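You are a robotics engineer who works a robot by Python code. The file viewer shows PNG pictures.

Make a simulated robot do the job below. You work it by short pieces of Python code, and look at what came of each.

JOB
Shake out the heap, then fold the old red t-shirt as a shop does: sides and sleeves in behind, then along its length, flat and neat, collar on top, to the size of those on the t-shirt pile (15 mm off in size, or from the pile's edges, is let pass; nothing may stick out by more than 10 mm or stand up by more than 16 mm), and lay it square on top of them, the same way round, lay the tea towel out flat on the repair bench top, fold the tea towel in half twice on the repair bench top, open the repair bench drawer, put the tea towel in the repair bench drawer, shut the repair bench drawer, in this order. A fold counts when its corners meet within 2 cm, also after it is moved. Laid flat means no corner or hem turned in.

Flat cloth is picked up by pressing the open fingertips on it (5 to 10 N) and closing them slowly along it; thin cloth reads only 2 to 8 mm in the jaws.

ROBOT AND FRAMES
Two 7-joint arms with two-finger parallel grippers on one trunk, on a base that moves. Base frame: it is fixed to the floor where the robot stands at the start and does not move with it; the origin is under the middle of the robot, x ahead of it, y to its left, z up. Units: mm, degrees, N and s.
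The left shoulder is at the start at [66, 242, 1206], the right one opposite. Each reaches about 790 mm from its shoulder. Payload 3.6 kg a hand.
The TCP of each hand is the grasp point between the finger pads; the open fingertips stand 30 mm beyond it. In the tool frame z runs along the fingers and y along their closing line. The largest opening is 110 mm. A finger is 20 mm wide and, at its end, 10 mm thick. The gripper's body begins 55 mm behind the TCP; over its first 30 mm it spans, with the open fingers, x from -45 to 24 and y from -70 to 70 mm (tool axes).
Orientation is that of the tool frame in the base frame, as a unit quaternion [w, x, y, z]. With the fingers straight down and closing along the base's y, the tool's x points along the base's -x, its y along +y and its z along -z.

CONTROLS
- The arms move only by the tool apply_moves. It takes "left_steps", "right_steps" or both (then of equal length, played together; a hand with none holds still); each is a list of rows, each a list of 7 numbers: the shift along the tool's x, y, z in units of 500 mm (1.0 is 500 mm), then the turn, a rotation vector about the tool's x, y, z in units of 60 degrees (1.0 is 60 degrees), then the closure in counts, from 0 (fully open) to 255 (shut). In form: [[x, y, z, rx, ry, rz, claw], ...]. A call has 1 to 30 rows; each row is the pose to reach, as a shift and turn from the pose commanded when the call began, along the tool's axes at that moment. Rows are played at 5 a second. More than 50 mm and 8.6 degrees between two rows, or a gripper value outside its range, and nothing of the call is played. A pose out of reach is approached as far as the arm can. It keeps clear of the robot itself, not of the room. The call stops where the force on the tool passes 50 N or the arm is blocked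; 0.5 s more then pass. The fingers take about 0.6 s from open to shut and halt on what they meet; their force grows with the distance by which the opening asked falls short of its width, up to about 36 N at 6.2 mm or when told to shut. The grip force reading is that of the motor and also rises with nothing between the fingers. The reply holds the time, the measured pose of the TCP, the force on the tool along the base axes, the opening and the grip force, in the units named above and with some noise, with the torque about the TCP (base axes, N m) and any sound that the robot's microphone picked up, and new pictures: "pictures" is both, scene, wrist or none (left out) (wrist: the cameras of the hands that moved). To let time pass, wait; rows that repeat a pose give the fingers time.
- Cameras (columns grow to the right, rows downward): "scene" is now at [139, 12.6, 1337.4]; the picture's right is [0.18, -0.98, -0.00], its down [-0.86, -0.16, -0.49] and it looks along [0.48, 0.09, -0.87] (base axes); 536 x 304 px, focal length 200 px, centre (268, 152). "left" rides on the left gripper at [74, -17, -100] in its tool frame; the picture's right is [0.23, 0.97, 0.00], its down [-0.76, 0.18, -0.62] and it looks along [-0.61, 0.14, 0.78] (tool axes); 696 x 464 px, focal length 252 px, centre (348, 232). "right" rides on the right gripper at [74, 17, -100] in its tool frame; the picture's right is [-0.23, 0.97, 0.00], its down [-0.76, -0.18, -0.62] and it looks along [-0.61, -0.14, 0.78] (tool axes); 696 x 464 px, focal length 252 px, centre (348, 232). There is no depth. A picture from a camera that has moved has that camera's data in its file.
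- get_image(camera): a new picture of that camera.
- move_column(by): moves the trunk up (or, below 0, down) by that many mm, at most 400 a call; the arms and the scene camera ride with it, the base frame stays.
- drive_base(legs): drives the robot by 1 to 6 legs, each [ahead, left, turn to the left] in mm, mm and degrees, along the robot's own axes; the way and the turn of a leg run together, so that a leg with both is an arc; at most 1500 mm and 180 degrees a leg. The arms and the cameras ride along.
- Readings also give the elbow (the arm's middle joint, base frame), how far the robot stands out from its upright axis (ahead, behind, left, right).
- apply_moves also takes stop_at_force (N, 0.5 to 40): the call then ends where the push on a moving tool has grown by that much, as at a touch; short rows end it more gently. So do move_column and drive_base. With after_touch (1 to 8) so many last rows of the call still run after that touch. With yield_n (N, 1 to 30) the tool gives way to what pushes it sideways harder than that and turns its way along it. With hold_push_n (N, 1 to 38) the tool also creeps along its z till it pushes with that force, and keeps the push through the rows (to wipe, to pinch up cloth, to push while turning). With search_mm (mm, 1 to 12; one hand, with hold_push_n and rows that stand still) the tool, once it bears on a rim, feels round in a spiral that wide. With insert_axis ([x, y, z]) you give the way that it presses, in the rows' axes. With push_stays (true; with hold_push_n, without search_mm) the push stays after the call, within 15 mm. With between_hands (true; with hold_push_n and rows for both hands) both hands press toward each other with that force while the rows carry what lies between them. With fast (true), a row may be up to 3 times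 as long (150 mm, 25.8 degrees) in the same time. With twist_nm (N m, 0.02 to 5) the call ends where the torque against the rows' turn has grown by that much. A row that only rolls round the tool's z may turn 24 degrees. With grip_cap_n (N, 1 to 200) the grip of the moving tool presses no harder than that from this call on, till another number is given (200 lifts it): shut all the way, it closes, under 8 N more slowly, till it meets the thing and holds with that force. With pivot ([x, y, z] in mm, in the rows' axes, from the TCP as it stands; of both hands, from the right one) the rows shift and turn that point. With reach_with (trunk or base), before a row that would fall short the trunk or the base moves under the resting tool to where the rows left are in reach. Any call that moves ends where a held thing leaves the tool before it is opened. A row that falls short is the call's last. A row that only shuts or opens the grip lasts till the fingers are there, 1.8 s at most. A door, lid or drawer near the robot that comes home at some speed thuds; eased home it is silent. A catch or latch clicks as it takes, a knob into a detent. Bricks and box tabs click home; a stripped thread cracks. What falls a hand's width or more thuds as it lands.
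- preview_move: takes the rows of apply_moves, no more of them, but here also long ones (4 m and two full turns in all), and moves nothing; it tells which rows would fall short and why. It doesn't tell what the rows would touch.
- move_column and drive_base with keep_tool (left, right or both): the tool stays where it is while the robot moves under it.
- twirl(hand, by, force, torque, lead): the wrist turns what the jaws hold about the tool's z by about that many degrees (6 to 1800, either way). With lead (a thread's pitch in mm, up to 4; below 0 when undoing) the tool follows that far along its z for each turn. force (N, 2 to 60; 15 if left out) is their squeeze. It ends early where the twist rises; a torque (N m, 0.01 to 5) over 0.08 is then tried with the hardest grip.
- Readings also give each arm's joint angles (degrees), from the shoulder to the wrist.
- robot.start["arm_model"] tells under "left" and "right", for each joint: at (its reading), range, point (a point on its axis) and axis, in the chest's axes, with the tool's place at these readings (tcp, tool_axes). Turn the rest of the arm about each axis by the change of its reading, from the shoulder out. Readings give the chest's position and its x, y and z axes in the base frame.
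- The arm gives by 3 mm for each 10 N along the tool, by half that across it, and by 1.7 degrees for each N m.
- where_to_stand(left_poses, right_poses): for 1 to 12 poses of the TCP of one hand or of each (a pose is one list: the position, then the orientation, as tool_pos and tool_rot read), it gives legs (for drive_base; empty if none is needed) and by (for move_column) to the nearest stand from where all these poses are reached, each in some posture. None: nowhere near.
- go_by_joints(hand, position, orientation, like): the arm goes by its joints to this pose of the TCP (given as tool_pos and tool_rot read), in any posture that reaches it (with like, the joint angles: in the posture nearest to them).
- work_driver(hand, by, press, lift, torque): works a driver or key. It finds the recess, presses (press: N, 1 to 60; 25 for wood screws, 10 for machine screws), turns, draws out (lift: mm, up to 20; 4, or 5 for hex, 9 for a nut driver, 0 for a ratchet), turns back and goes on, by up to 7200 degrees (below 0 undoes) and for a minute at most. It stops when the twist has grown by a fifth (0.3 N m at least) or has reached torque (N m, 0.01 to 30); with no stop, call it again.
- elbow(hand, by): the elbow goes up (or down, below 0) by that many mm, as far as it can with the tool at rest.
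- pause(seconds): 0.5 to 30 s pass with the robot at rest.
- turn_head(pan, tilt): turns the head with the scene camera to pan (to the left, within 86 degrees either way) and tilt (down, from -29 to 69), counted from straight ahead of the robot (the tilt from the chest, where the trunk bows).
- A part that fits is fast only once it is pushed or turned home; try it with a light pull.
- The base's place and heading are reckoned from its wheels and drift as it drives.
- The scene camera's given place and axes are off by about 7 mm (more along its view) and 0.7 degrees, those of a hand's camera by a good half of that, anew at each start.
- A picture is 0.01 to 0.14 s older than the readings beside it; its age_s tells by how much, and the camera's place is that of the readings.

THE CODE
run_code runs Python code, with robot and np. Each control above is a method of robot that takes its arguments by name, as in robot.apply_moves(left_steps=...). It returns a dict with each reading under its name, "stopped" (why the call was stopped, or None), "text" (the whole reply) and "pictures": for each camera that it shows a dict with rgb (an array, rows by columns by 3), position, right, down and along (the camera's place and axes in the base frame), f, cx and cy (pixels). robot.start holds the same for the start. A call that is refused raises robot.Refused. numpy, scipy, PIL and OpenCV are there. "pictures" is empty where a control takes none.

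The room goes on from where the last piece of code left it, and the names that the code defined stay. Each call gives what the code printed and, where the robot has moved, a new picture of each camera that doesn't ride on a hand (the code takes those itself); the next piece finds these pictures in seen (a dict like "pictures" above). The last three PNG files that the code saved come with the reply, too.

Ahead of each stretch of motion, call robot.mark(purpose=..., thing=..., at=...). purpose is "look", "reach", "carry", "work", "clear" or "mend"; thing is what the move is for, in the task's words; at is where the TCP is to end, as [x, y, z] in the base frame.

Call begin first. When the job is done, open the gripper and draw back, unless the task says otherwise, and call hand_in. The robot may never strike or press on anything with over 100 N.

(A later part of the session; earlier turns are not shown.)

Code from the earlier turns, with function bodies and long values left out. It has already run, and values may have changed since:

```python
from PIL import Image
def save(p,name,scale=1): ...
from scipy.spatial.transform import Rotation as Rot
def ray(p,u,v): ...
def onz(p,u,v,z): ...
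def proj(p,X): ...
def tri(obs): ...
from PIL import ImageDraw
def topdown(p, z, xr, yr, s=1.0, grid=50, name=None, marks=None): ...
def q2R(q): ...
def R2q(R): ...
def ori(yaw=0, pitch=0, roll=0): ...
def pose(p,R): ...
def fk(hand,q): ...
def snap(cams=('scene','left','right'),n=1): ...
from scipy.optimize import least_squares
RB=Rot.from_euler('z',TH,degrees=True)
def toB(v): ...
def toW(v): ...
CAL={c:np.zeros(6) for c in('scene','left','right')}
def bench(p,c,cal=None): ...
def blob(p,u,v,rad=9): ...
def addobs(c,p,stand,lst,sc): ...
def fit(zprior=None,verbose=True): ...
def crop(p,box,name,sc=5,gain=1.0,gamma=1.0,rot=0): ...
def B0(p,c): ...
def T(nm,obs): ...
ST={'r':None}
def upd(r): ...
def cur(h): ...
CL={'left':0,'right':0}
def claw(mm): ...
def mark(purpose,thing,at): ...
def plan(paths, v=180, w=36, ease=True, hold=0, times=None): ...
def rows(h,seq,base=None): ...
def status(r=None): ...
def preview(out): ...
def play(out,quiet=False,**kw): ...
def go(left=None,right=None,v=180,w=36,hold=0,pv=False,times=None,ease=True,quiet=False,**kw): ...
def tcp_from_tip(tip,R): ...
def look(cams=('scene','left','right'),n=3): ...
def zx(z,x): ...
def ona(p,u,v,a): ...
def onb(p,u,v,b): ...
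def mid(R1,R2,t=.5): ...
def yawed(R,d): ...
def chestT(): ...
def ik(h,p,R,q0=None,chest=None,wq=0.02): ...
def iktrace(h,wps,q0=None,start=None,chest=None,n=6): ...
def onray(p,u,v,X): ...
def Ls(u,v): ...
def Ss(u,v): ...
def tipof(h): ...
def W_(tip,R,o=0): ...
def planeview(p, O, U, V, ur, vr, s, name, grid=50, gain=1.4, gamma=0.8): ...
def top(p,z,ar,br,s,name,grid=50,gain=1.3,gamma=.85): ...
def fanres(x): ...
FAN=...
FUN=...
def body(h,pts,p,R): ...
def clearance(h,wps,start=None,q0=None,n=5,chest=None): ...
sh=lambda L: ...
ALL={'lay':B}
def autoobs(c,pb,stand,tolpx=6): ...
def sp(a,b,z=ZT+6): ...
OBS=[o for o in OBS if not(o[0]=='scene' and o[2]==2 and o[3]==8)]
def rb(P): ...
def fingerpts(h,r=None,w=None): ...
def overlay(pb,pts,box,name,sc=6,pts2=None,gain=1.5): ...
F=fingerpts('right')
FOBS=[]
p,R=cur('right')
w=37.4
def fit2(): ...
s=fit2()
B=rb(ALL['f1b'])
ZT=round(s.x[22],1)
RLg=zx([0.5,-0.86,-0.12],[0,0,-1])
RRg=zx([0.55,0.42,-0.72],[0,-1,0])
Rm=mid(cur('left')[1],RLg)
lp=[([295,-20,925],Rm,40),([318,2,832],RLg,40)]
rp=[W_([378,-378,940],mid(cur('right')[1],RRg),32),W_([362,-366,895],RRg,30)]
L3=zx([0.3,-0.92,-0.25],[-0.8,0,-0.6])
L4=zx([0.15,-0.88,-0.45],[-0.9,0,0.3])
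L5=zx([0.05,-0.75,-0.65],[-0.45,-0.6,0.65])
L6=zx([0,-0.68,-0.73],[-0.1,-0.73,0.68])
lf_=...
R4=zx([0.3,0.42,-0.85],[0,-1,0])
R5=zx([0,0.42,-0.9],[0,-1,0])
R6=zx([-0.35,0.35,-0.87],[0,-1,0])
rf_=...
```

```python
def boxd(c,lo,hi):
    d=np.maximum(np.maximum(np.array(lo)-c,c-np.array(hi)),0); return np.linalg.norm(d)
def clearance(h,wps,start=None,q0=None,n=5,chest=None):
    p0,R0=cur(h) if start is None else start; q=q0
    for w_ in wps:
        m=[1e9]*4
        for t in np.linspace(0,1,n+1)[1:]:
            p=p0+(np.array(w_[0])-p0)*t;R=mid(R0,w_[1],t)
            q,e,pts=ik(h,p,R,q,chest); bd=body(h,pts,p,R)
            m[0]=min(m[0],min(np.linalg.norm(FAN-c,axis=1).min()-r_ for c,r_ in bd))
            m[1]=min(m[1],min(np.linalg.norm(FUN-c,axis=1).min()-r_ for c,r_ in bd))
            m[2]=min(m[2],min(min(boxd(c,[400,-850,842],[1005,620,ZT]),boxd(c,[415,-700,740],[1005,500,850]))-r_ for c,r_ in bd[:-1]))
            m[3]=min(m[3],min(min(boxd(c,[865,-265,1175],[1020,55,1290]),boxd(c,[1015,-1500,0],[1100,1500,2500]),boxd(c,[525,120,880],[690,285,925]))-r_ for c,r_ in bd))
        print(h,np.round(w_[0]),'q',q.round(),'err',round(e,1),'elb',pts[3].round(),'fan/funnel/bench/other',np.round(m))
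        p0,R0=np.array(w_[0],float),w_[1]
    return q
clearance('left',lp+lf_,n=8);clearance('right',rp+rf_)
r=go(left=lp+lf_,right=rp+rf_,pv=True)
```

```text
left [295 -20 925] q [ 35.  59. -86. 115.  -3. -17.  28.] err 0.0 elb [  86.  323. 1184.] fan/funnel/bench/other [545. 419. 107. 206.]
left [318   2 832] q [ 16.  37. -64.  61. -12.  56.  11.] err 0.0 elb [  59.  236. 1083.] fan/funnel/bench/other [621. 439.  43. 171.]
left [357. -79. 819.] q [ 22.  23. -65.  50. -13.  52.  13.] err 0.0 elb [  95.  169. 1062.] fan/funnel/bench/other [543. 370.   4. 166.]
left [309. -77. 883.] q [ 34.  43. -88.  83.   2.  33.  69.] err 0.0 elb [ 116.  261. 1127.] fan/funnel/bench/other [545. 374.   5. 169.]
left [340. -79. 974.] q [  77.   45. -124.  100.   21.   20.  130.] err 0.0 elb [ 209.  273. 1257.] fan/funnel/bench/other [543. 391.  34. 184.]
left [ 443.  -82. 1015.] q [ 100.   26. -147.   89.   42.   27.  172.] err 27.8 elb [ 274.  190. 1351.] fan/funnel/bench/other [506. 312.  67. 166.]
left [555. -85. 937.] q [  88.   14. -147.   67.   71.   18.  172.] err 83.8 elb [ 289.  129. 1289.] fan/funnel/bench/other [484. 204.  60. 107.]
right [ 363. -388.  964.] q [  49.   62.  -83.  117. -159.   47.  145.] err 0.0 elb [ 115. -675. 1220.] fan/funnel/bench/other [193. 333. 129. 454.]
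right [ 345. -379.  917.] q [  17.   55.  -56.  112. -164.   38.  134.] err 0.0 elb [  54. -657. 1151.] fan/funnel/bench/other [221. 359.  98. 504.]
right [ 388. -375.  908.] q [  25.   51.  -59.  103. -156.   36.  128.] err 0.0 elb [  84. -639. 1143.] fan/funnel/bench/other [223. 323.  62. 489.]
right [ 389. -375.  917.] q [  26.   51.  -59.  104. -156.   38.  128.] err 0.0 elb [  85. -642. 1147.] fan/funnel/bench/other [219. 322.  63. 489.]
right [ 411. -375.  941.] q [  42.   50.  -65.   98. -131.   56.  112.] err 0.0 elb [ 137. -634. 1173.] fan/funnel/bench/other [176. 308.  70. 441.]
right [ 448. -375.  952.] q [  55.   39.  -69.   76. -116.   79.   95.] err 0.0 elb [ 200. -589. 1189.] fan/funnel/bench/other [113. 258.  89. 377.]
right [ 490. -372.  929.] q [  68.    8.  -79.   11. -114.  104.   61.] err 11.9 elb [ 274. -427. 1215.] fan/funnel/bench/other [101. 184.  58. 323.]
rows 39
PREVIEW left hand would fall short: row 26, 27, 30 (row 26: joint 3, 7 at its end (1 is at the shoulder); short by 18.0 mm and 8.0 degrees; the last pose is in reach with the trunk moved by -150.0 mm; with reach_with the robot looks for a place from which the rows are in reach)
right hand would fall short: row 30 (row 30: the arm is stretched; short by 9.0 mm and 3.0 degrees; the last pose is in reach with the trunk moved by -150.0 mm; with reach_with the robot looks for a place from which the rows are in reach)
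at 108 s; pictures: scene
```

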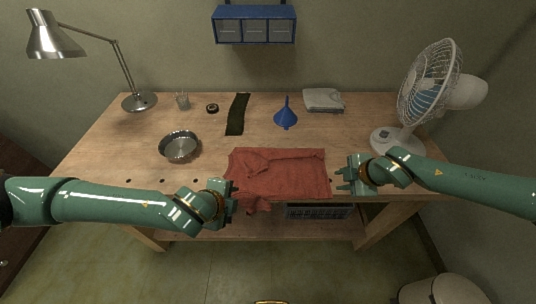

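```python
def rollz(R,d): return R*Rot.from_euler('z',d,degrees=True)
RLg=zx([0.5,-0.86,-0.15],[0.3,0.17,0.94])
L0=cur('left')[1]; print(np.degrees((L0.inv()*RLg).magnitude()))
lp=[([300,-25,930],mid(L0,RLg),40),([318,2,835],RLg,40)]
L3=zx([0.35,-0.88,-0.3],[0.75,0.1,0.6]); L4=zx([0.2,-0.8,-0.55],[0.9,0.3,-0.1]); L5=zx([0.05,-0.62,-0.78],[0.45,0.7,-0.55]); L6=zx([-0.1,-0.5,-0.86],[0,0.86,-0.5])
lf_=[W_([372,-105,815],RLg,0),W_([318,-105,875],L3,0),W_([345,-105,960],L4,0),W_([445,-105,995],L5,0),W_([555,-105,915],L6,0)]
R6=zx([-0.15,0.35,-0.92],[0,-1,0])
rf_=[W_([405,-362,886],RRg,0),W_([406,-362,895],RRg,0),W_([420,-362,915],R4,0),W_([448,-362,925],R5,0),W_([480,-362,903],R6,0)]
clearance('left',lp+lf_,n=8)
r=go(left=lp+lf_,right=rp+rf_,pv=True)
```

```text
110.28817703655388
left [300 -25 930] q [  58.   49. -125.  116.  -35.  -63.   13.] err 0.0 elb [ 158.  290. 1198.] fan/funnel/bench/other [539. 418. 127. 238.]
left [318   2 835] q [  52.   32. -139.   64.  -85.  -77.   38.] err 0.0 elb [ 179.  221. 1144.] fan/funnel/bench/other [615. 435.  42. 174.]
left [357. -79. 819.] q [  50.   20. -136.   53.  -83.  -71.   39.] err 0.0 elb [ 192.  156. 1119.] fan/funnel/bench/other [543. 370.  11. 169.]
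left [307. -78. 884.] q [  68.   31. -144.   88.  -83.  -55.   47.] err 0.0 elb [ 228.  215. 1202.] fan/funnel/bench/other [544. 374.  12. 172.]
left [339. -81. 977.] q [  94.   34. -147.  107.  -89.  -23.   92.] err 0.0 elb [ 253.  231. 1319.] fan/funnel/bench/other [543. 392.  53. 150.]
left [ 443.  -86. 1018.] q [ 106.   23. -147.   97. -117.   -6.  172.] err 37.5 elb [ 277.  175. 1380.] fan/funnel/bench/other [493. 312.  92. 131.]
left [558. -90. 941.] q [  73.   -1. -114.   11.  -59.   74.   67.] err 25.1 elb [ 274.   36. 1221.] fan/funnel/bench/other [482. 190.  82.  79.]
rows 40
PREVIEW left hand would fall short: row 25, 26, 27, 28, 29, 30 (row 25: joint 3, 7 at its end (1 is at the shoulder); short by 4.0 mm and 2.0 degrees; the last pose is in reach with the trunk moved by -200.0 mm; with reach_with the robot looks for a place from which the rows are in reach)
at 108 s; pictures: scene
```

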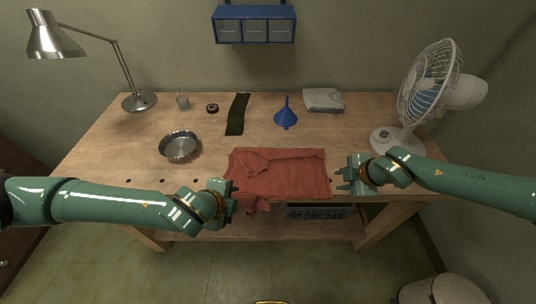

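```python
c,M=chestT()
def chest_at(dz):
    z=c[2]+dz; pitch=np.interp(z,[1078,1208,1338],[12.1,7.44,2.72]); da=np.interp(z,[1078,1208,1338],[58,30,0])
    return (np.array([c[0]+da,c[1],z]),Rot.from_euler('y',pitch,degrees=True).as_matrix())
ch=chest_at(-150)
ql=ik('left',*cur('left'),chest=chest_at(-75))[0]; ql=ik('left',*cur('left'),ql,chest=ch)[0]
qr=ik('right',*cur('right'),chest=chest_at(-75))[0]; qr=ik('right',*cur('right'),qr,chest=ch)[0]; print(ql.round(),qr.round())
print('camera up'); clearance('left',lp+lf_,n=8,chest=ch,q0=ql)
RLg2=zx([0.5,-0.84,-0.2],[0,0,-1])
lpD=[([300,-20,925],mid(L0,RLg2),40),([318,2,835],RLg2,40)]
D3=zx([0.3,-0.9,-0.3],[-0.8,0,-0.6]); D4=zx([0.15,-0.82,-0.55],[-0.9,0,0.3]); D5=zx([0.1,-0.68,-0.72],[-0.55,-0.6,0.55]); D6=zx([0.05,-0.62,-0.78],[-0.3,-0.73,0.6])
lfD=[W_([372,-105,815],RLg2,0),W_([318,-105,875],D3,0),W_([345,-105,960],D4,0),W_([445,-105,995],D5,0),W_([555,-105,915],D6,0)]
print('camera down'); clearance('left',lpD+lfD,n=8,chest=ch,q0=ql)
clearance('right',rp+rf_,chest=ch,q0=qr)
```

```text
[  87.   41.  -86.  144.   86. -110.   34.] [  79.   64.  -76.  130. -137.   81.  130.]
camera up
left [300 -25 930] q [ 52.  68. -98. 144. -20. -55. -18.] err 16.3 elb [ 117.  348. 1080.] fan/funnel/bench/other [539. 418. 127. 238.]
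left [318   2 835] q [  59.   64. -114.  110. -111.  -42.   19.] err 0.0 elb [ 137.  339. 1077.] fan/funnel/bench/other [615. 435.  42. 174.]
left [357. -79. 819.] q [  56.   50. -106.  104.  -99.  -34.    6.] err 0.0 elb [ 179.  291. 1032.] fan/funnel/bench/other [543. 370.  11. 169.]
left [307. -78. 884.] q [  64.   61. -106.  125.  -85.  -12.   10.] err 0.0 elb [ 160.  330. 1082.] fan/funnel/bench/other [544. 374.  12. 172.]
left [339. -81. 977.] q [ 121.   50. -141.  132.  -17.   -2.   16.] err 0.0 elb [ 226.  298. 1248.] fan/funnel/bench/other [543. 392.  53. 150.]
left [ 443.  -86. 1018.] q [ 135.   26. -147.  104.  -14.   32.   62.] err 0.0 elb [ 265.  190. 1340.] fan/funnel/bench/other [493. 312.  92. 131.]
left [558. -90. 941.] q [ 110.    7. -147.   51.  -23.   69.   74.] err 0.0 elb [ 330.   92. 1228.] fan/funnel/bench/other [482. 190.  82.  79.]
camera down
left [300 -20 925] q [ 44.  73. -72. 144.  37. -39.  13.] err 2.6 elb [  96.  360. 1097.] fan/funnel/bench/other [544. 419. 106. 203.]
left [318   2 835] q [ 19.  65. -63. 112.  16.  22.  12.] err 0.0 elb [  63.  341. 1035.] fan/funnel/bench/other [619. 438.  42. 171.]
left [357. -80. 821.] q [ 26.  50. -66. 106.  17.  10.  15.] err 0.0 elb [101. 290. 978.] fan/funnel/bench/other [543. 370.   3. 166.]
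left [309. -78. 884.] q [ 57.  62. -97. 123.  42.   6.  52.] err 0.0 elb [ 148.  331. 1071.] fan/funnel/bench/other [544. 374.   4. 170.]
left [340. -80. 977.] q [  89.   61. -103.  129.  101.  -26.   83.] err 0.0 elb [ 192.  329. 1153.] fan/funnel/bench/other [542. 391.  35. 185.]
left [ 442.  -85. 1017.] q [ 105.   46. -105.  107.  128.  -47.  118.] err 0.0 elb [ 255.  275. 1207.] fan/funnel/bench/other [505. 312.  77. 180.]
left [553. -86. 938.] q [  94.   27. -103.   66.  144.  -61.  113.] err 0.0 elb [ 310.  186. 1159.] fan/funnel/bench/other [482. 204.  57. 109.]
right [ 363. -388.  964.] q [  70.   73.  -77.  140. -145.   67.  138.] err 0.0 elb [ 127. -704. 1137.] fan/funnel/bench/other [193. 333. 129. 454.]
right [ 345. -379.  917.] q [  58.   75.  -80.  140. -162.   51.  150.] err 0.0 elb [ 108. -707. 1119.] fan/funnel/bench/other [221. 359.  98. 504.]
right [ 388. -375.  908.] q [  61.   69.  -80.  131. -156.   50.  145.] err 0.0 elb [ 134. -695. 1106.] fan/funnel/bench/other [223. 323.  62. 489.]
right [ 389. -375.  917.] q [  62.   69.  -79.  132. -154.   51.  145.] err 0.0 elb [ 135. -696. 1110.] fan/funnel/bench/other [219. 322.  63. 489.]
right [ 411. -375.  941.] q [  74.   63.  -78.  121. -123.   65.  125.] err 0.0 elb [ 173. -680. 1125.] fan/funnel/bench/other [176. 308.  70. 441.]
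right [ 448. -375.  952.] q [  82.   52.  -80.   99. -106.   85.  108.] err 0.0 elb [ 228. -643. 1133.] fan/funnel/bench/other [112. 258.  89. 377.]
right [ 485. -373.  931.] q [  86.   41.  -85.   79. -105.   95.   98.] err 0.0 elb [ 271. -595. 1135.] fan/funnel/bench/other [ 94. 204.  76. 336.]
at 108 s; pictures: none, as the robot has not moved
```

```python
mark("reach","old red t-shirt",cur('left')[0]-[0,0,110])
upd(robot.move_column(by=-110,keep_tool='right')); status()
L0=cur('left')[1]
lpD=[([305,-25,865],mid(L0,RLg2),40),([318,2,835],RLg2,40)]
r=go(left=lpD+lfD,right=rp+rf_,pv=True)
clearance('left',lpD+lfD,n=8);clearance('right',rp+rf_)
```

```text
left [322.7 -63.8 890.4] z [ 0.55 -0.21 -0.81] x [ 0.25  0.97 -0.08] F [0.2 0.5 0.7] w 40.0 g 0.1 elb [ 160.  258. 1025.] q [ 41.  42. -75. 134.  42. -97.   9.]
right [ 404.5 -385.5  986.8] z [ 0.41  0.26 -0.87] x [ 0.12 -0.96 -0.23] F [0.1 0.8 0.4] w 35.8 g 0.0 elb [ 169. -679. 1166.] q [  74.   63.  -79.  127. -141.   75.  132.]
stopped: None clock 110.5 chest [  -8. -172. 1228.] []
rows 38
PREVIEW every row is in reach
left [305 -25 865] q [ 28.  63. -69. 128.  25. -30.   6.] err 0.0 elb [  81.  334. 1073.] fan/funnel/bench/other [557. 409.  63. 193.]
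left [318   2 835] q [ 24.  60. -73. 102.  19.  29.   5.] err 0.0 elb [  73.  327. 1058.] fan/funnel/bench/other [615. 437.  42. 171.]
left [357. -80. 821.] q [ 29.  46. -73.  96.  21.  18.   7.] err 0.0 elb [ 108.  274. 1009.] fan/funnel/bench/other [543. 370.   3. 166.]
left [309. -78. 884.] q [  56.   57. -101.  115.   40.   13.   49.] err 0.0 elb [ 152.  317. 1096.] fan/funnel/bench/other [544. 374.   4. 170.]
left [340. -80. 977.] q [  92.   57. -116.  124.  106.  -15.   69.] err 0.0 elb [ 203.  316. 1200.] fan/funnel/bench/other [542. 391.  35. 185.]
left [ 442.  -85. 1017.] q [ 107.   42. -118.  103.  134.  -36.  104.] err 0.0 elb [ 258.  259. 1259.] fan/funnel/bench/other [505. 312.  77. 180.]
left [553. -86. 938.] q [  92.   22. -112.   59.  154.  -57.  102.] err 0.0 elb [ 308.  163. 1191.] fan/funnel/bench/other [482. 204.  57. 109.]
right [ 363. -388.  964.] q [  64.   71.  -79.  135. -150.   61.  141.] err 0.0 elb [ 124. -699. 1161.] fan/funnel/bench/other [192. 332. 129. 453.]
right [ 345. -379.  917.] q [  35.   70.  -63.  134. -164.   50.  143.] err 0.1 elb [  89. -697. 1115.] fan/funnel/bench/other [221. 359.  98. 504.]
right [ 388. -375.  908.] q [  40.   64.  -63.  125. -157.   49.  137.] err 0.0 elb [ 113. -682. 1099.] fan/funnel/bench/other [223. 323.  62. 489.]
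right [ 389. -375.  917.] q [  41.   64.  -63.  126. -156.   51.  137.] err 0.0 elb [ 114. -683. 1103.] fan/funnel/bench/other [219. 322.  63. 489.]
right [ 411. -375.  941.] q [  56.   59.  -64.  117. -130.   68.  120.] err 0.0 elb [ 159. -669. 1117.] fan/funnel/bench/other [176. 308.  70. 441.]
right [ 448. -375.  952.] q [  68.   49.  -68.   95. -116.   89.  104.] err 0.0 elb [ 217. -630. 1127.] fan/funnel/bench/other [113. 258.  89. 377.]
right [ 485. -373.  931.] q [  74.   37.  -75.   74. -115.   99.   94.] err 0.0 elb [ 261. -580. 1133.] fan/funnel/bench/other [ 99. 204.  76. 336.]
at 111 s; pictures: scene
```

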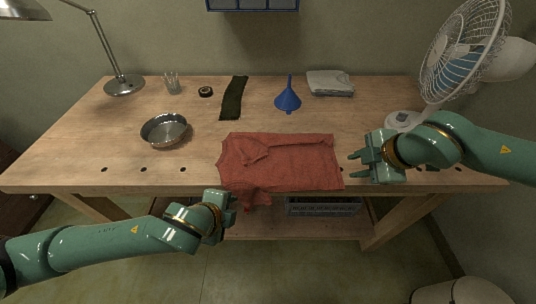

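```python
C0=look(('scene','left'),3); ALL['n0']=C0
mark("reach","old red t-shirt",lpD[-1][0])
go(left=lpD,right=rp,v=110,w=32,hold=1)
B=look(('scene','left','right'),3); ALL['n1']=B
crop(B['left'],(150,0,550,300),'a.png',3.3,1.6,0.75,180)
crop(B['right'],(150,0,550,300),'b.png',3.3,1.4,0.8)
crop(C0['left'],(200,0,520,280),'c.png',3.3,1.5,0.8)
```

```text
left [318.6   2.2 834.6] z [ 0.5  -0.84 -0.2 ] x [-0.1   0.17 -0.98] F [-0.6 -0.1  0. ] w 40.0 g 0.1 elb [  72.  327. 1058.] q [ 24.  60. -72. 102.  17.  28.   6.]
right [ 345.1 -378.4  916.4] z [ 0.55  0.42 -0.72] x [ 0.25 -0.91 -0.33] F [0.2 1.1 0.3] w 30.0 g 0.1 elb [  85. -695. 1109.] q [  32.   69.  -59.  134. -164.   51.  141.]
stopped: None clock 113.7 chest [  -8. -172. 1229.] []
at 114 s; pictures: scene, a.png, b.png, c.png
```

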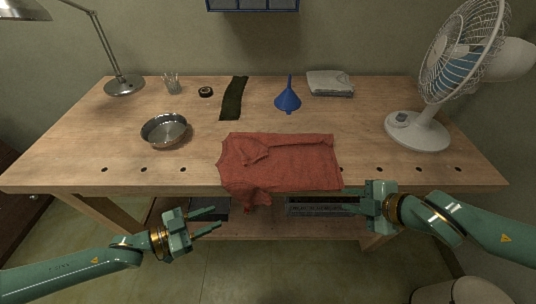

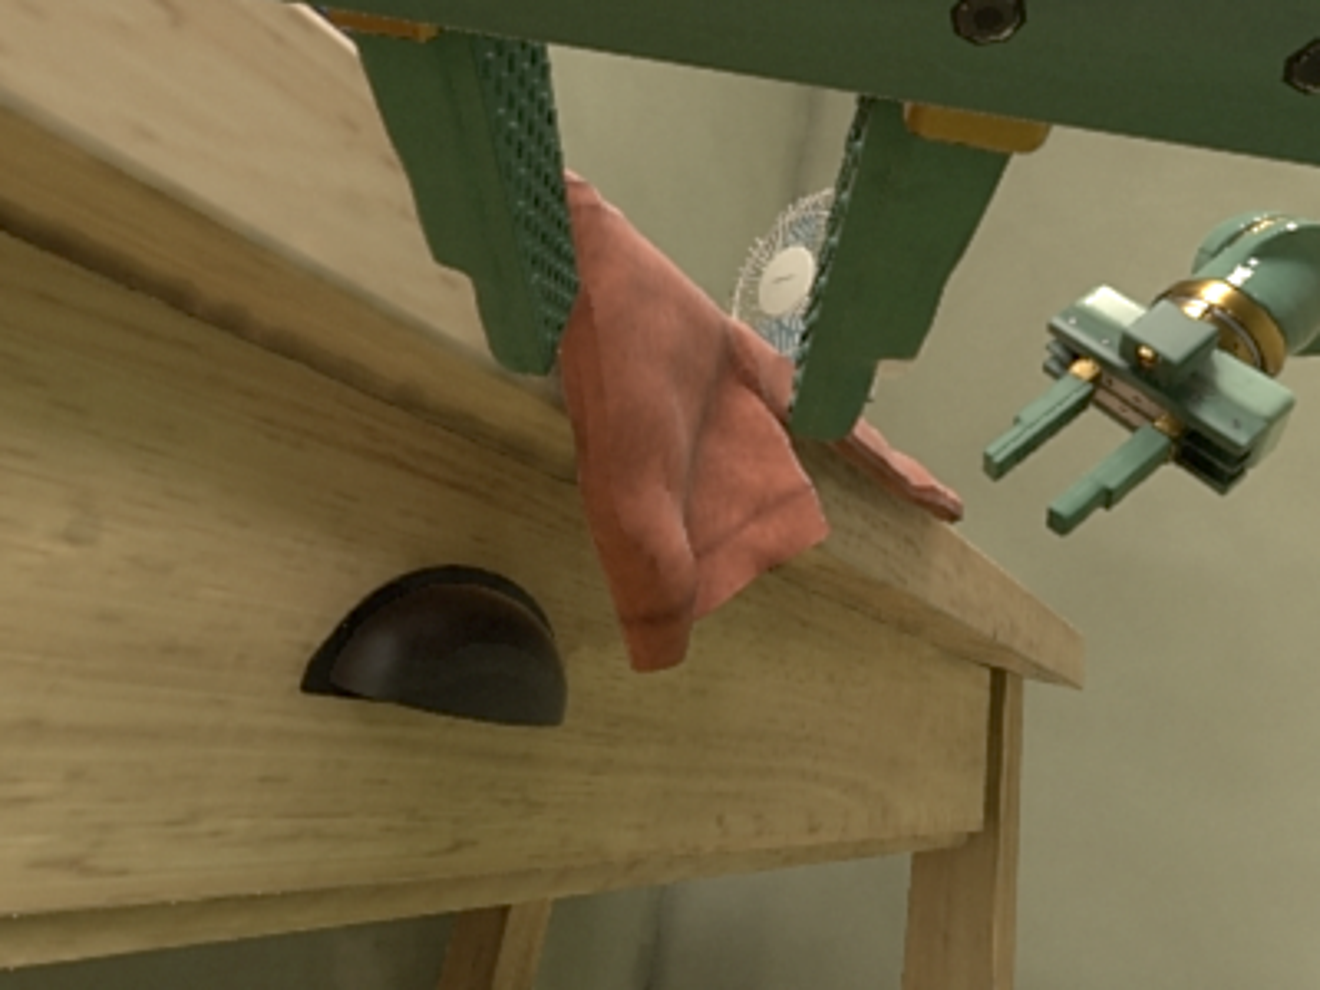

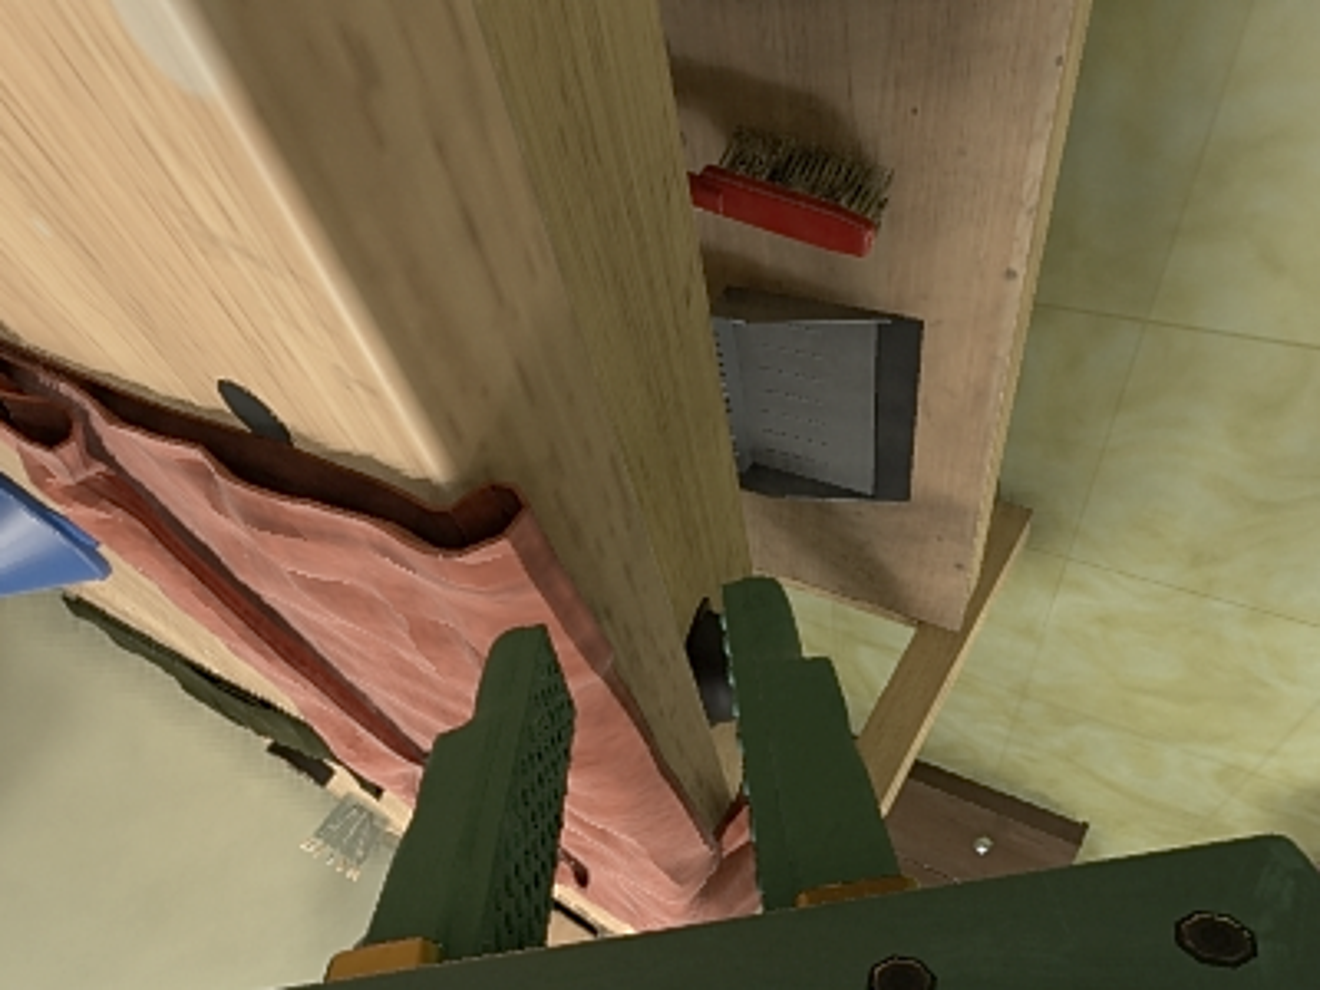

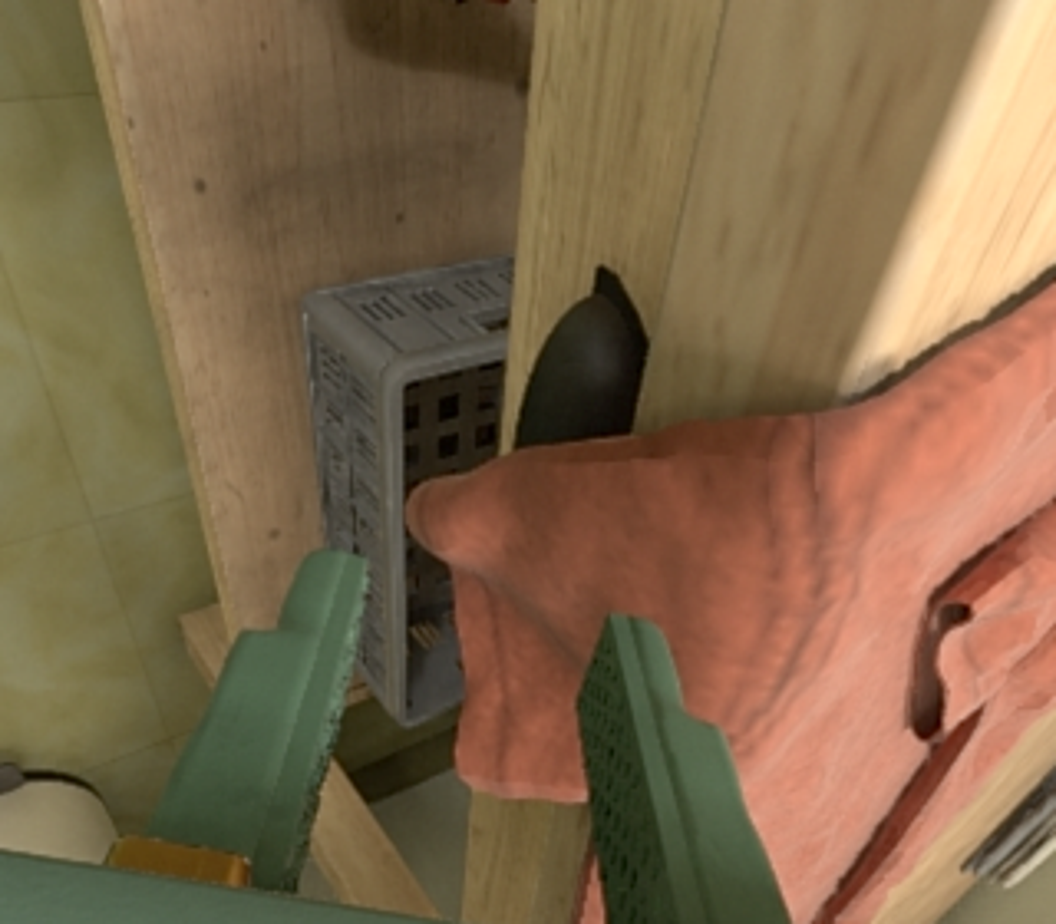

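```python
sc,lf,rt=B['scene'],B['left'],B['right']; l0_=C0['left']; lb=rb(ALL['f1b'])
def La(u,v): return (lf,550-u/3.3,300-v/3.3)
def Lc(u,v): return (l0_,200+u/3.3,v/3.3)
def Ra(u,v): return (rt,150+u/3.3,v/3.3)
crop(sc,(205,175,295,235),'a.png',13,1.7,0.75)
T('top corner',[La(640,668),Lc(425,490)])
T('bulge',[La(690,590),Lc(407,520)])
T('underarm',[La(826,537),Lc(462,780)])
T('valley',[La(700,455),Lc(560,635)])
T('shoulder',[La(570,175),Lc(815,415)])
T('handle left end',[La(302,690),Lc(600,267)])
T('hem corner',[Ra(524,503),(lb['right'],829/2,252/2)])
T('hem corner low',[Ra(492,485),(lb['right'],808/2,243/2)])
T('hem corner L/R',[Ra(510,492),La(960,512)])
T('hole',[Ra(254,410),(lb['right'],649/2,238/2)])
T('bench edge at hem',[Ra(447,482),(lb['right'],775/2,250/2)])
pl,Rl_=cur('left')
for nm,(u,v) in dict(c1=(632,668),c2=(685,662),m1=(600,550),m2=(694,570)).items():
    X=onb(*La(u,v),-95); print(nm,X.round(1))
```

```text
top corner [ 381.9 -103.8  777.1] [0.1, 0.1]
bulge [365.9 -96.2 796.3] [0.9, 0.9]
underarm [ 368.4 -173.3  824.9] [0.8, 0.8]
valley [ 387.6 -117.   834.2] [1.5, 1.5]
shoulder [388.6 -35.4 881.4] [1.9, 1.9]
handle left end [455.5 -65.  753.1] [0.2, 0.2]
hem corner [ 394.9 -374.2  880.2] [2.2, 2.2]
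hem corner low [ 402.3 -376.8  879.9] [1.6, 1.6]
hem corner L/R [ 391.8 -385.   882.3] [1.6, 1.6]
hole [ 466.2 -380.   883.6] [1.8, 1.8]
bench edge at hem [ 414.7 -374.3  881. ] [1.6, 1.6]
c1 [378.  -95.  776.9]
c2 [363.8 -95.  781.1]
m1 [396.  -95.  801.4]
m2 [366.2 -95.  800.8]
at 114 s; pictures: a.png
```

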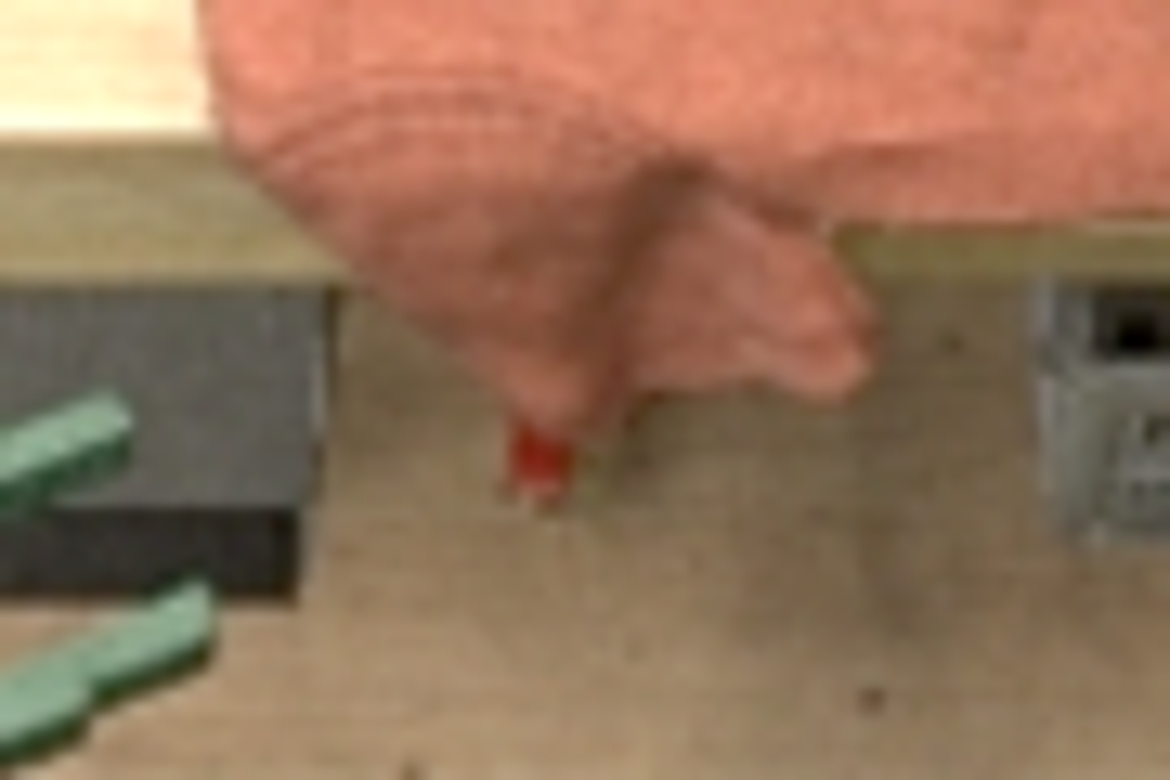

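```python
RLg3=zx([0.54,-0.82,-0.16],[0,0,-1])
lp=[W_([378,-60,800],RLg3,48),W_([380,-114,796],RLg3,46)]
rp=[W_([385,-362,884],RRg,34),W_([408,-360,883],RRg,34)]
clearance('left',lp)
r=go(left=lp,right=rp,pv=True)
if 'every row is in reach' in r['text']:
    mark("reach","old red t-shirt",lp[-1][0])
    go(left=lp,right=rp,v=[80,55],hold=1)
    B=look(('scene','left','right'),2); ALL['n2']=B
    crop(B['left'],(220,60,480,290),'a.png',4,1.6,0.75,180)
    crop(B['right'],(220,60,480,290),'b.png',4,1.4,0.8)
    crop(B['scene'],(195,120,385,235),'c.png',6,1.5,0.8)
```

```text
left [362. -35. 805.] q [ 26.  48. -72.  90.  17.  29.   6.] err 0.0 elb [  97.  283. 1014.] fan/funnel/bench/other [584. 388.   3. 149.]
left [364. -89. 801.] q [ 25.  40. -69.  89.  19.  22.   4.] err 0.0 elb [101. 251. 988.] fan/funnel/bench/other [535. 364.   1. 154.]
rows 4
PREVIEW every row is in reach
left [363.2 -89.1 800.8] z [ 0.54 -0.82 -0.17] x [-0.09  0.14 -0.99] F [-0.3  0.   0. ] w 45.1 g 0.1 elb [100. 252. 988.] q [ 25.  41. -69.  90.  19.  22.   5.]
right [ 391.1 -372.   904.2] z [ 0.55  0.43 -0.72] x [ 0.26 -0.91 -0.34] F [0.3 1.1 0.2] w 32.9 g 0.0 elb [ 109. -677. 1088.] q [  36.   62.  -59.  124. -157.   50.  134.]
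stopped: None clock 116.6 chest [  -8. -172. 1229.] []
at 117 s; pictures: scene, a.png, b.png, c.png
```

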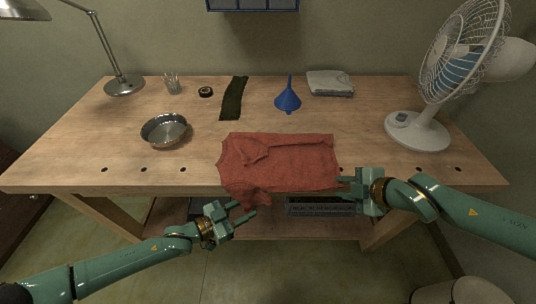

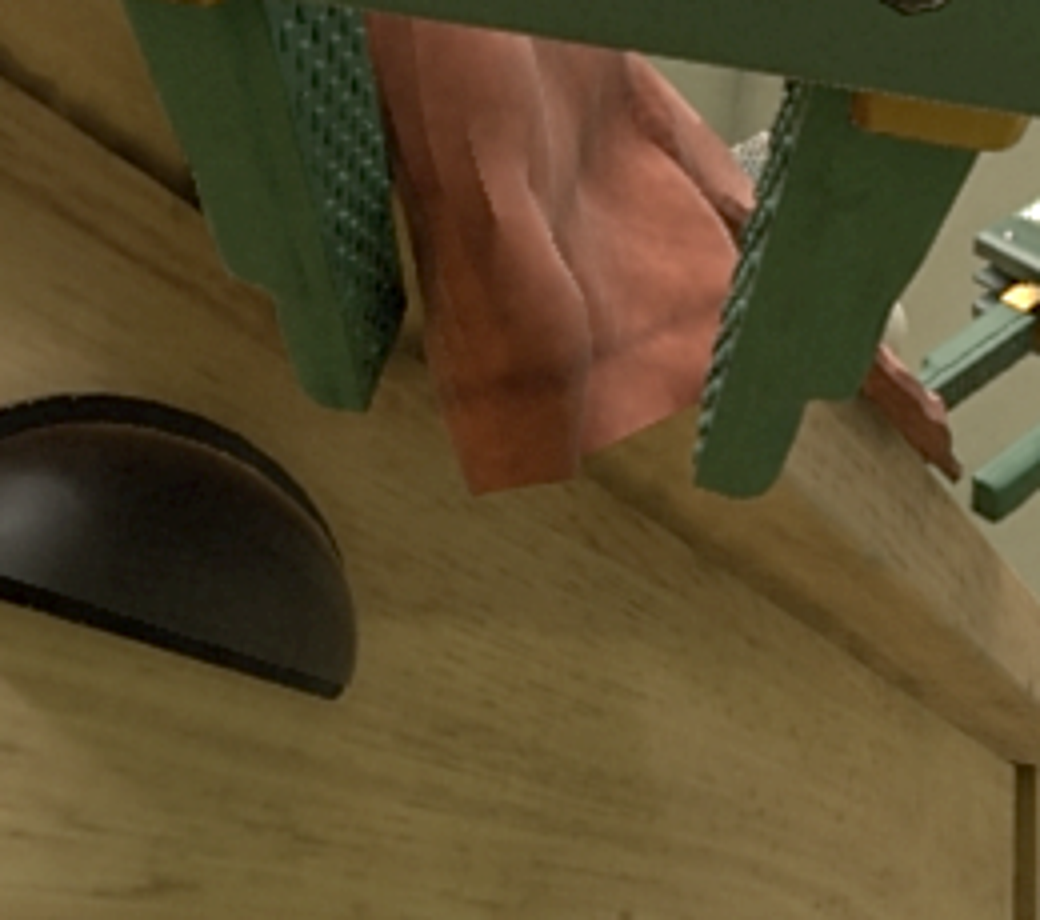

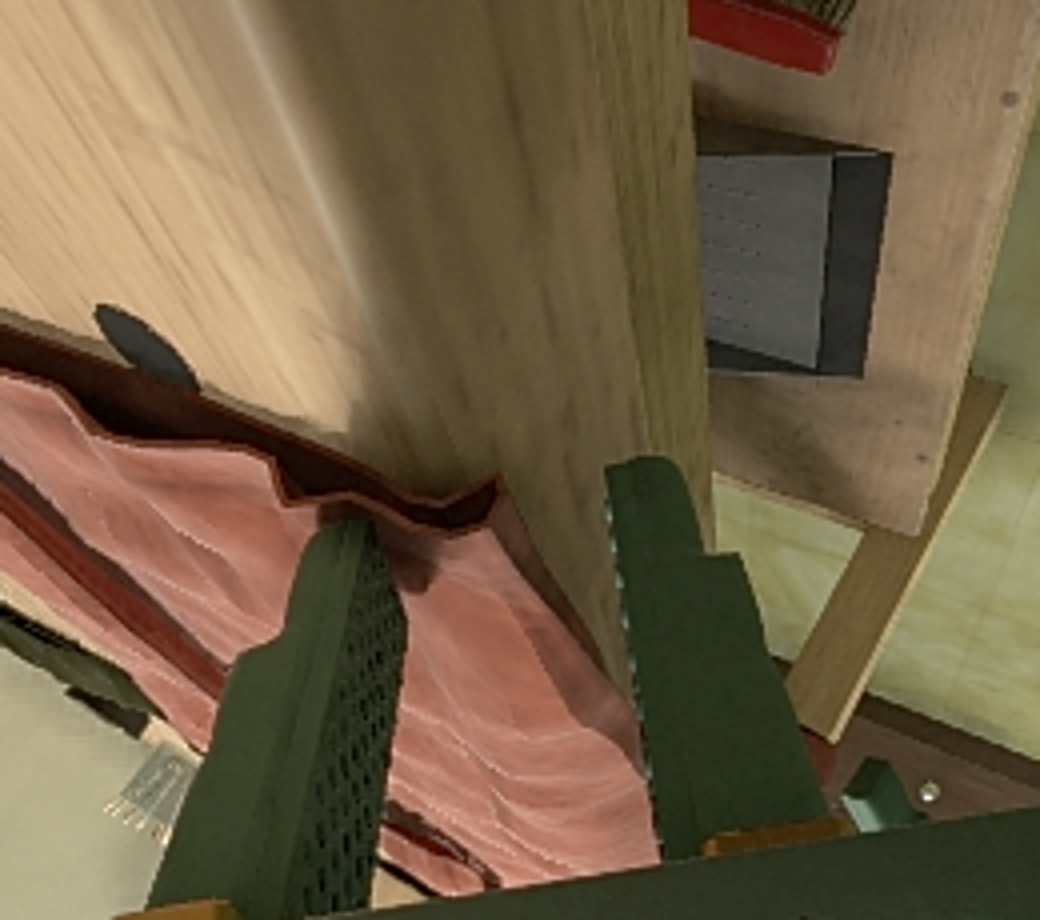

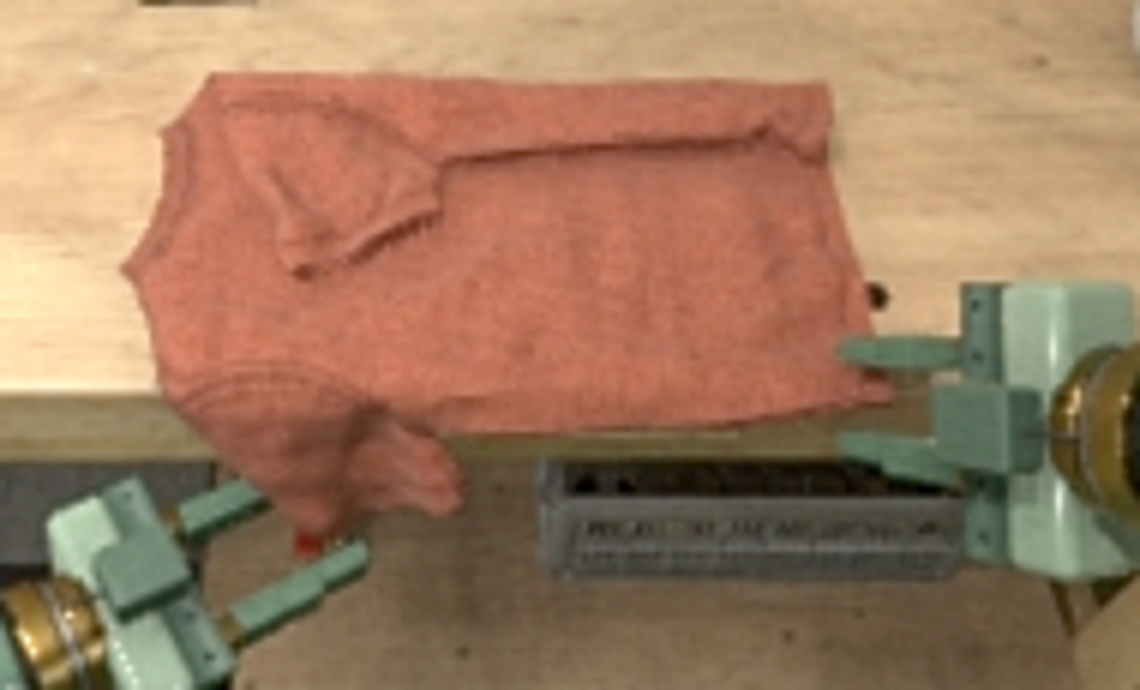

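```python
pl,Rl_=cur('left'); pr,Rr_=cur('right')
go(left=[(pl+[0,-4,0],Rl_,0)],right=[(pr+[0,0,-1],Rr_,0)],times=[1.2],hold=2,ease=False)
B=look(('scene','left','right'),2); ALL['n3']=B
crop(B['left'],(220,60,480,290),'a.png',4,1.6,0.75,180)
crop(B['right'],(220,60,480,290),'b.png',4,1.4,0.8)
crop(B['scene'],(195,120,385,235),'c.png',6,1.5,0.8)
```

```text
left [363.3 -92.1 801.3] z [ 0.54 -0.82 -0.17] x [-0.09  0.14 -0.99] F [-0.3  0.3 -0.1] w 15.3 g 0.0 elb [100. 250. 987.] q [ 25.  40. -69.  90.  19.  21.   5.]
right [ 390.9 -372.1  907.6] z [ 0.57  0.43 -0.7 ] x [ 0.27 -0.9  -0.34] F [1.2 1.3 4.7] w 10.9 g 2.2 elb [ 106. -679. 1088.] q [  35.   62.  -58.  125. -158.   49.  135.]
stopped: stopped in row 4 (right hand): the held thing left the tool; the commanded pose is now the measured one clock 119.2 chest [  -8. -172. 1229.] []
at 119 s; pictures: scene, a.png, b.png, c.png
```

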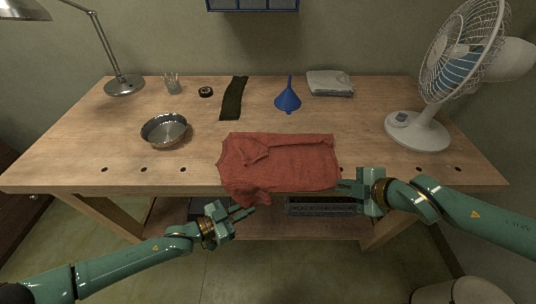

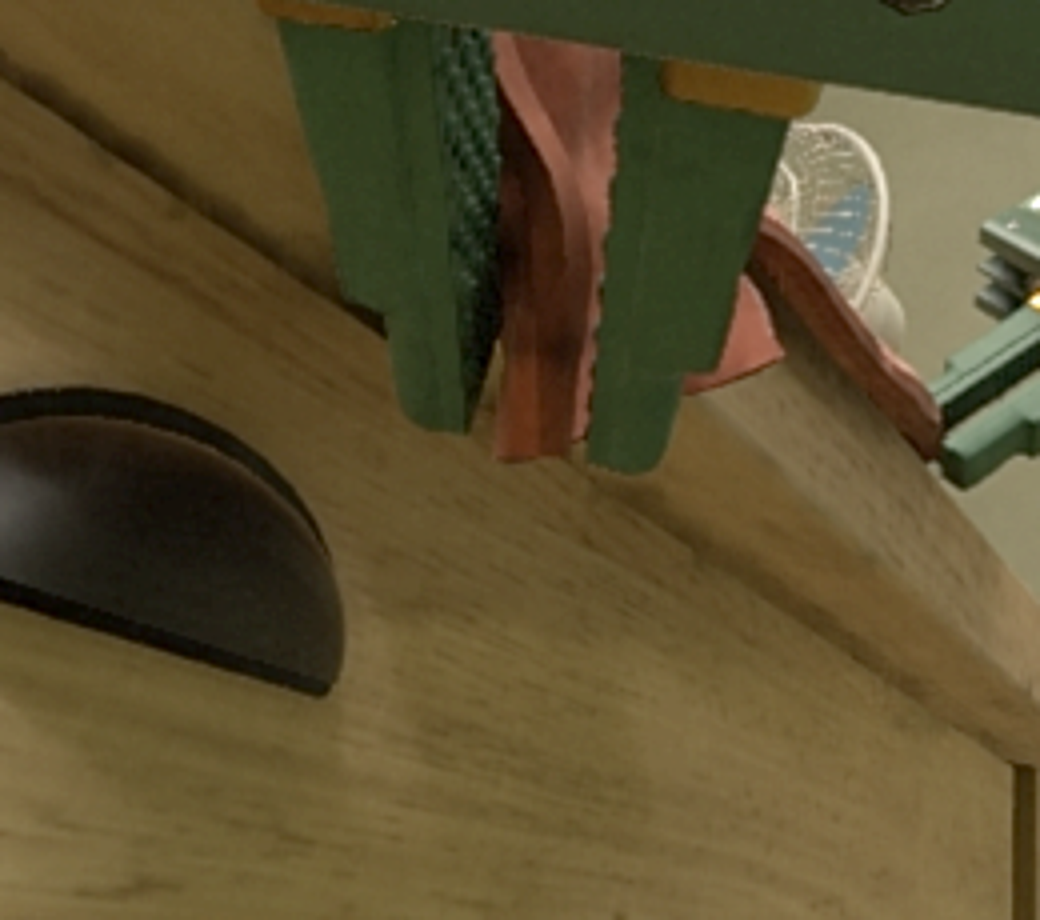

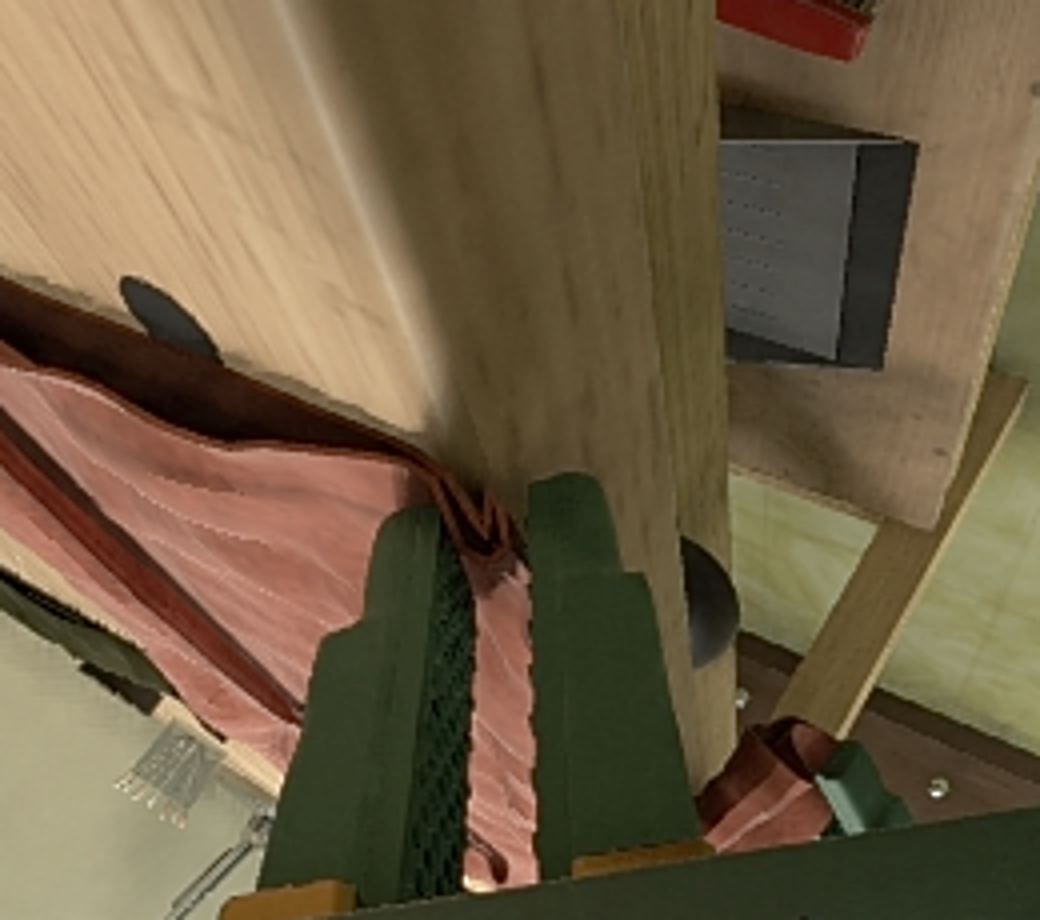

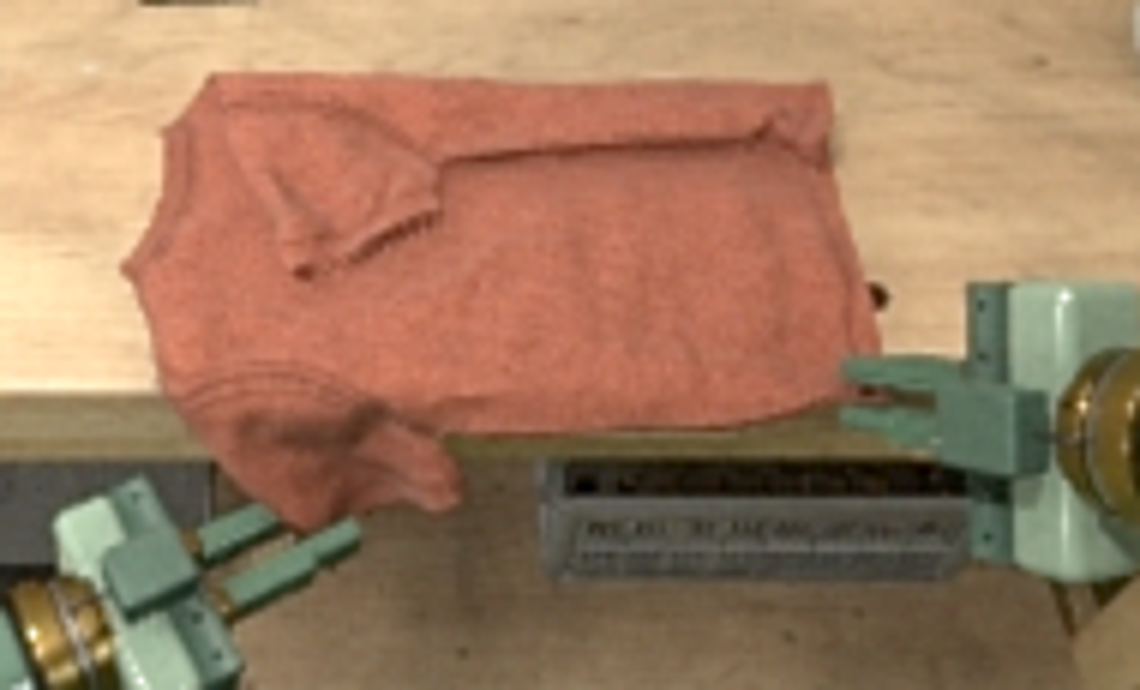

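```python
CL['left']=claw(15);CL['right']=claw(11)
pl,Rl_=cur('left'); pr,Rr_=cur('right')
go(left=[(pl+Rl_.apply([0,0,3]),Rl_,0)],right=[(pr+[0,0,-1],Rr_,0)],times=[0.4],hold=3,ease=False)
B=look(('left','right'),2); ALL['n4']=B
crop(B['left'],(220,60,480,290),'a.png',4,1.6,0.75,180)
crop(B['right'],(220,60,480,290),'b.png',4,1.4,0.8)
print(tipof('left'),tipof('right'))
```

```text
left [365.2 -94.4 801. ] z [ 0.54 -0.82 -0.17] x [-0.09  0.14 -0.99] F [-0.4  0.3  0.2] w 2.5 g 36.4 elb [102. 248. 986.] q [ 25.  40. -69.  89.  19.  21.   5.]
right [ 390.8 -372.   909.4] z [ 0.56  0.43 -0.7 ] x [ 0.27 -0.9  -0.34] F [-1.1  0.3 11. ] w 5.0 g 5.5 elb [ 107. -679. 1089.] q [  36.   62.  -58.  125. -157.   49.  134.]
stopped: None clock 121.1 chest [  -9. -172. 1228.] []
[ 381.50392033 -119.06592387  796.02052888] [ 407.69449888 -358.99294357  888.29890567]
at 121 s; pictures: scene, a.png, b.png
```

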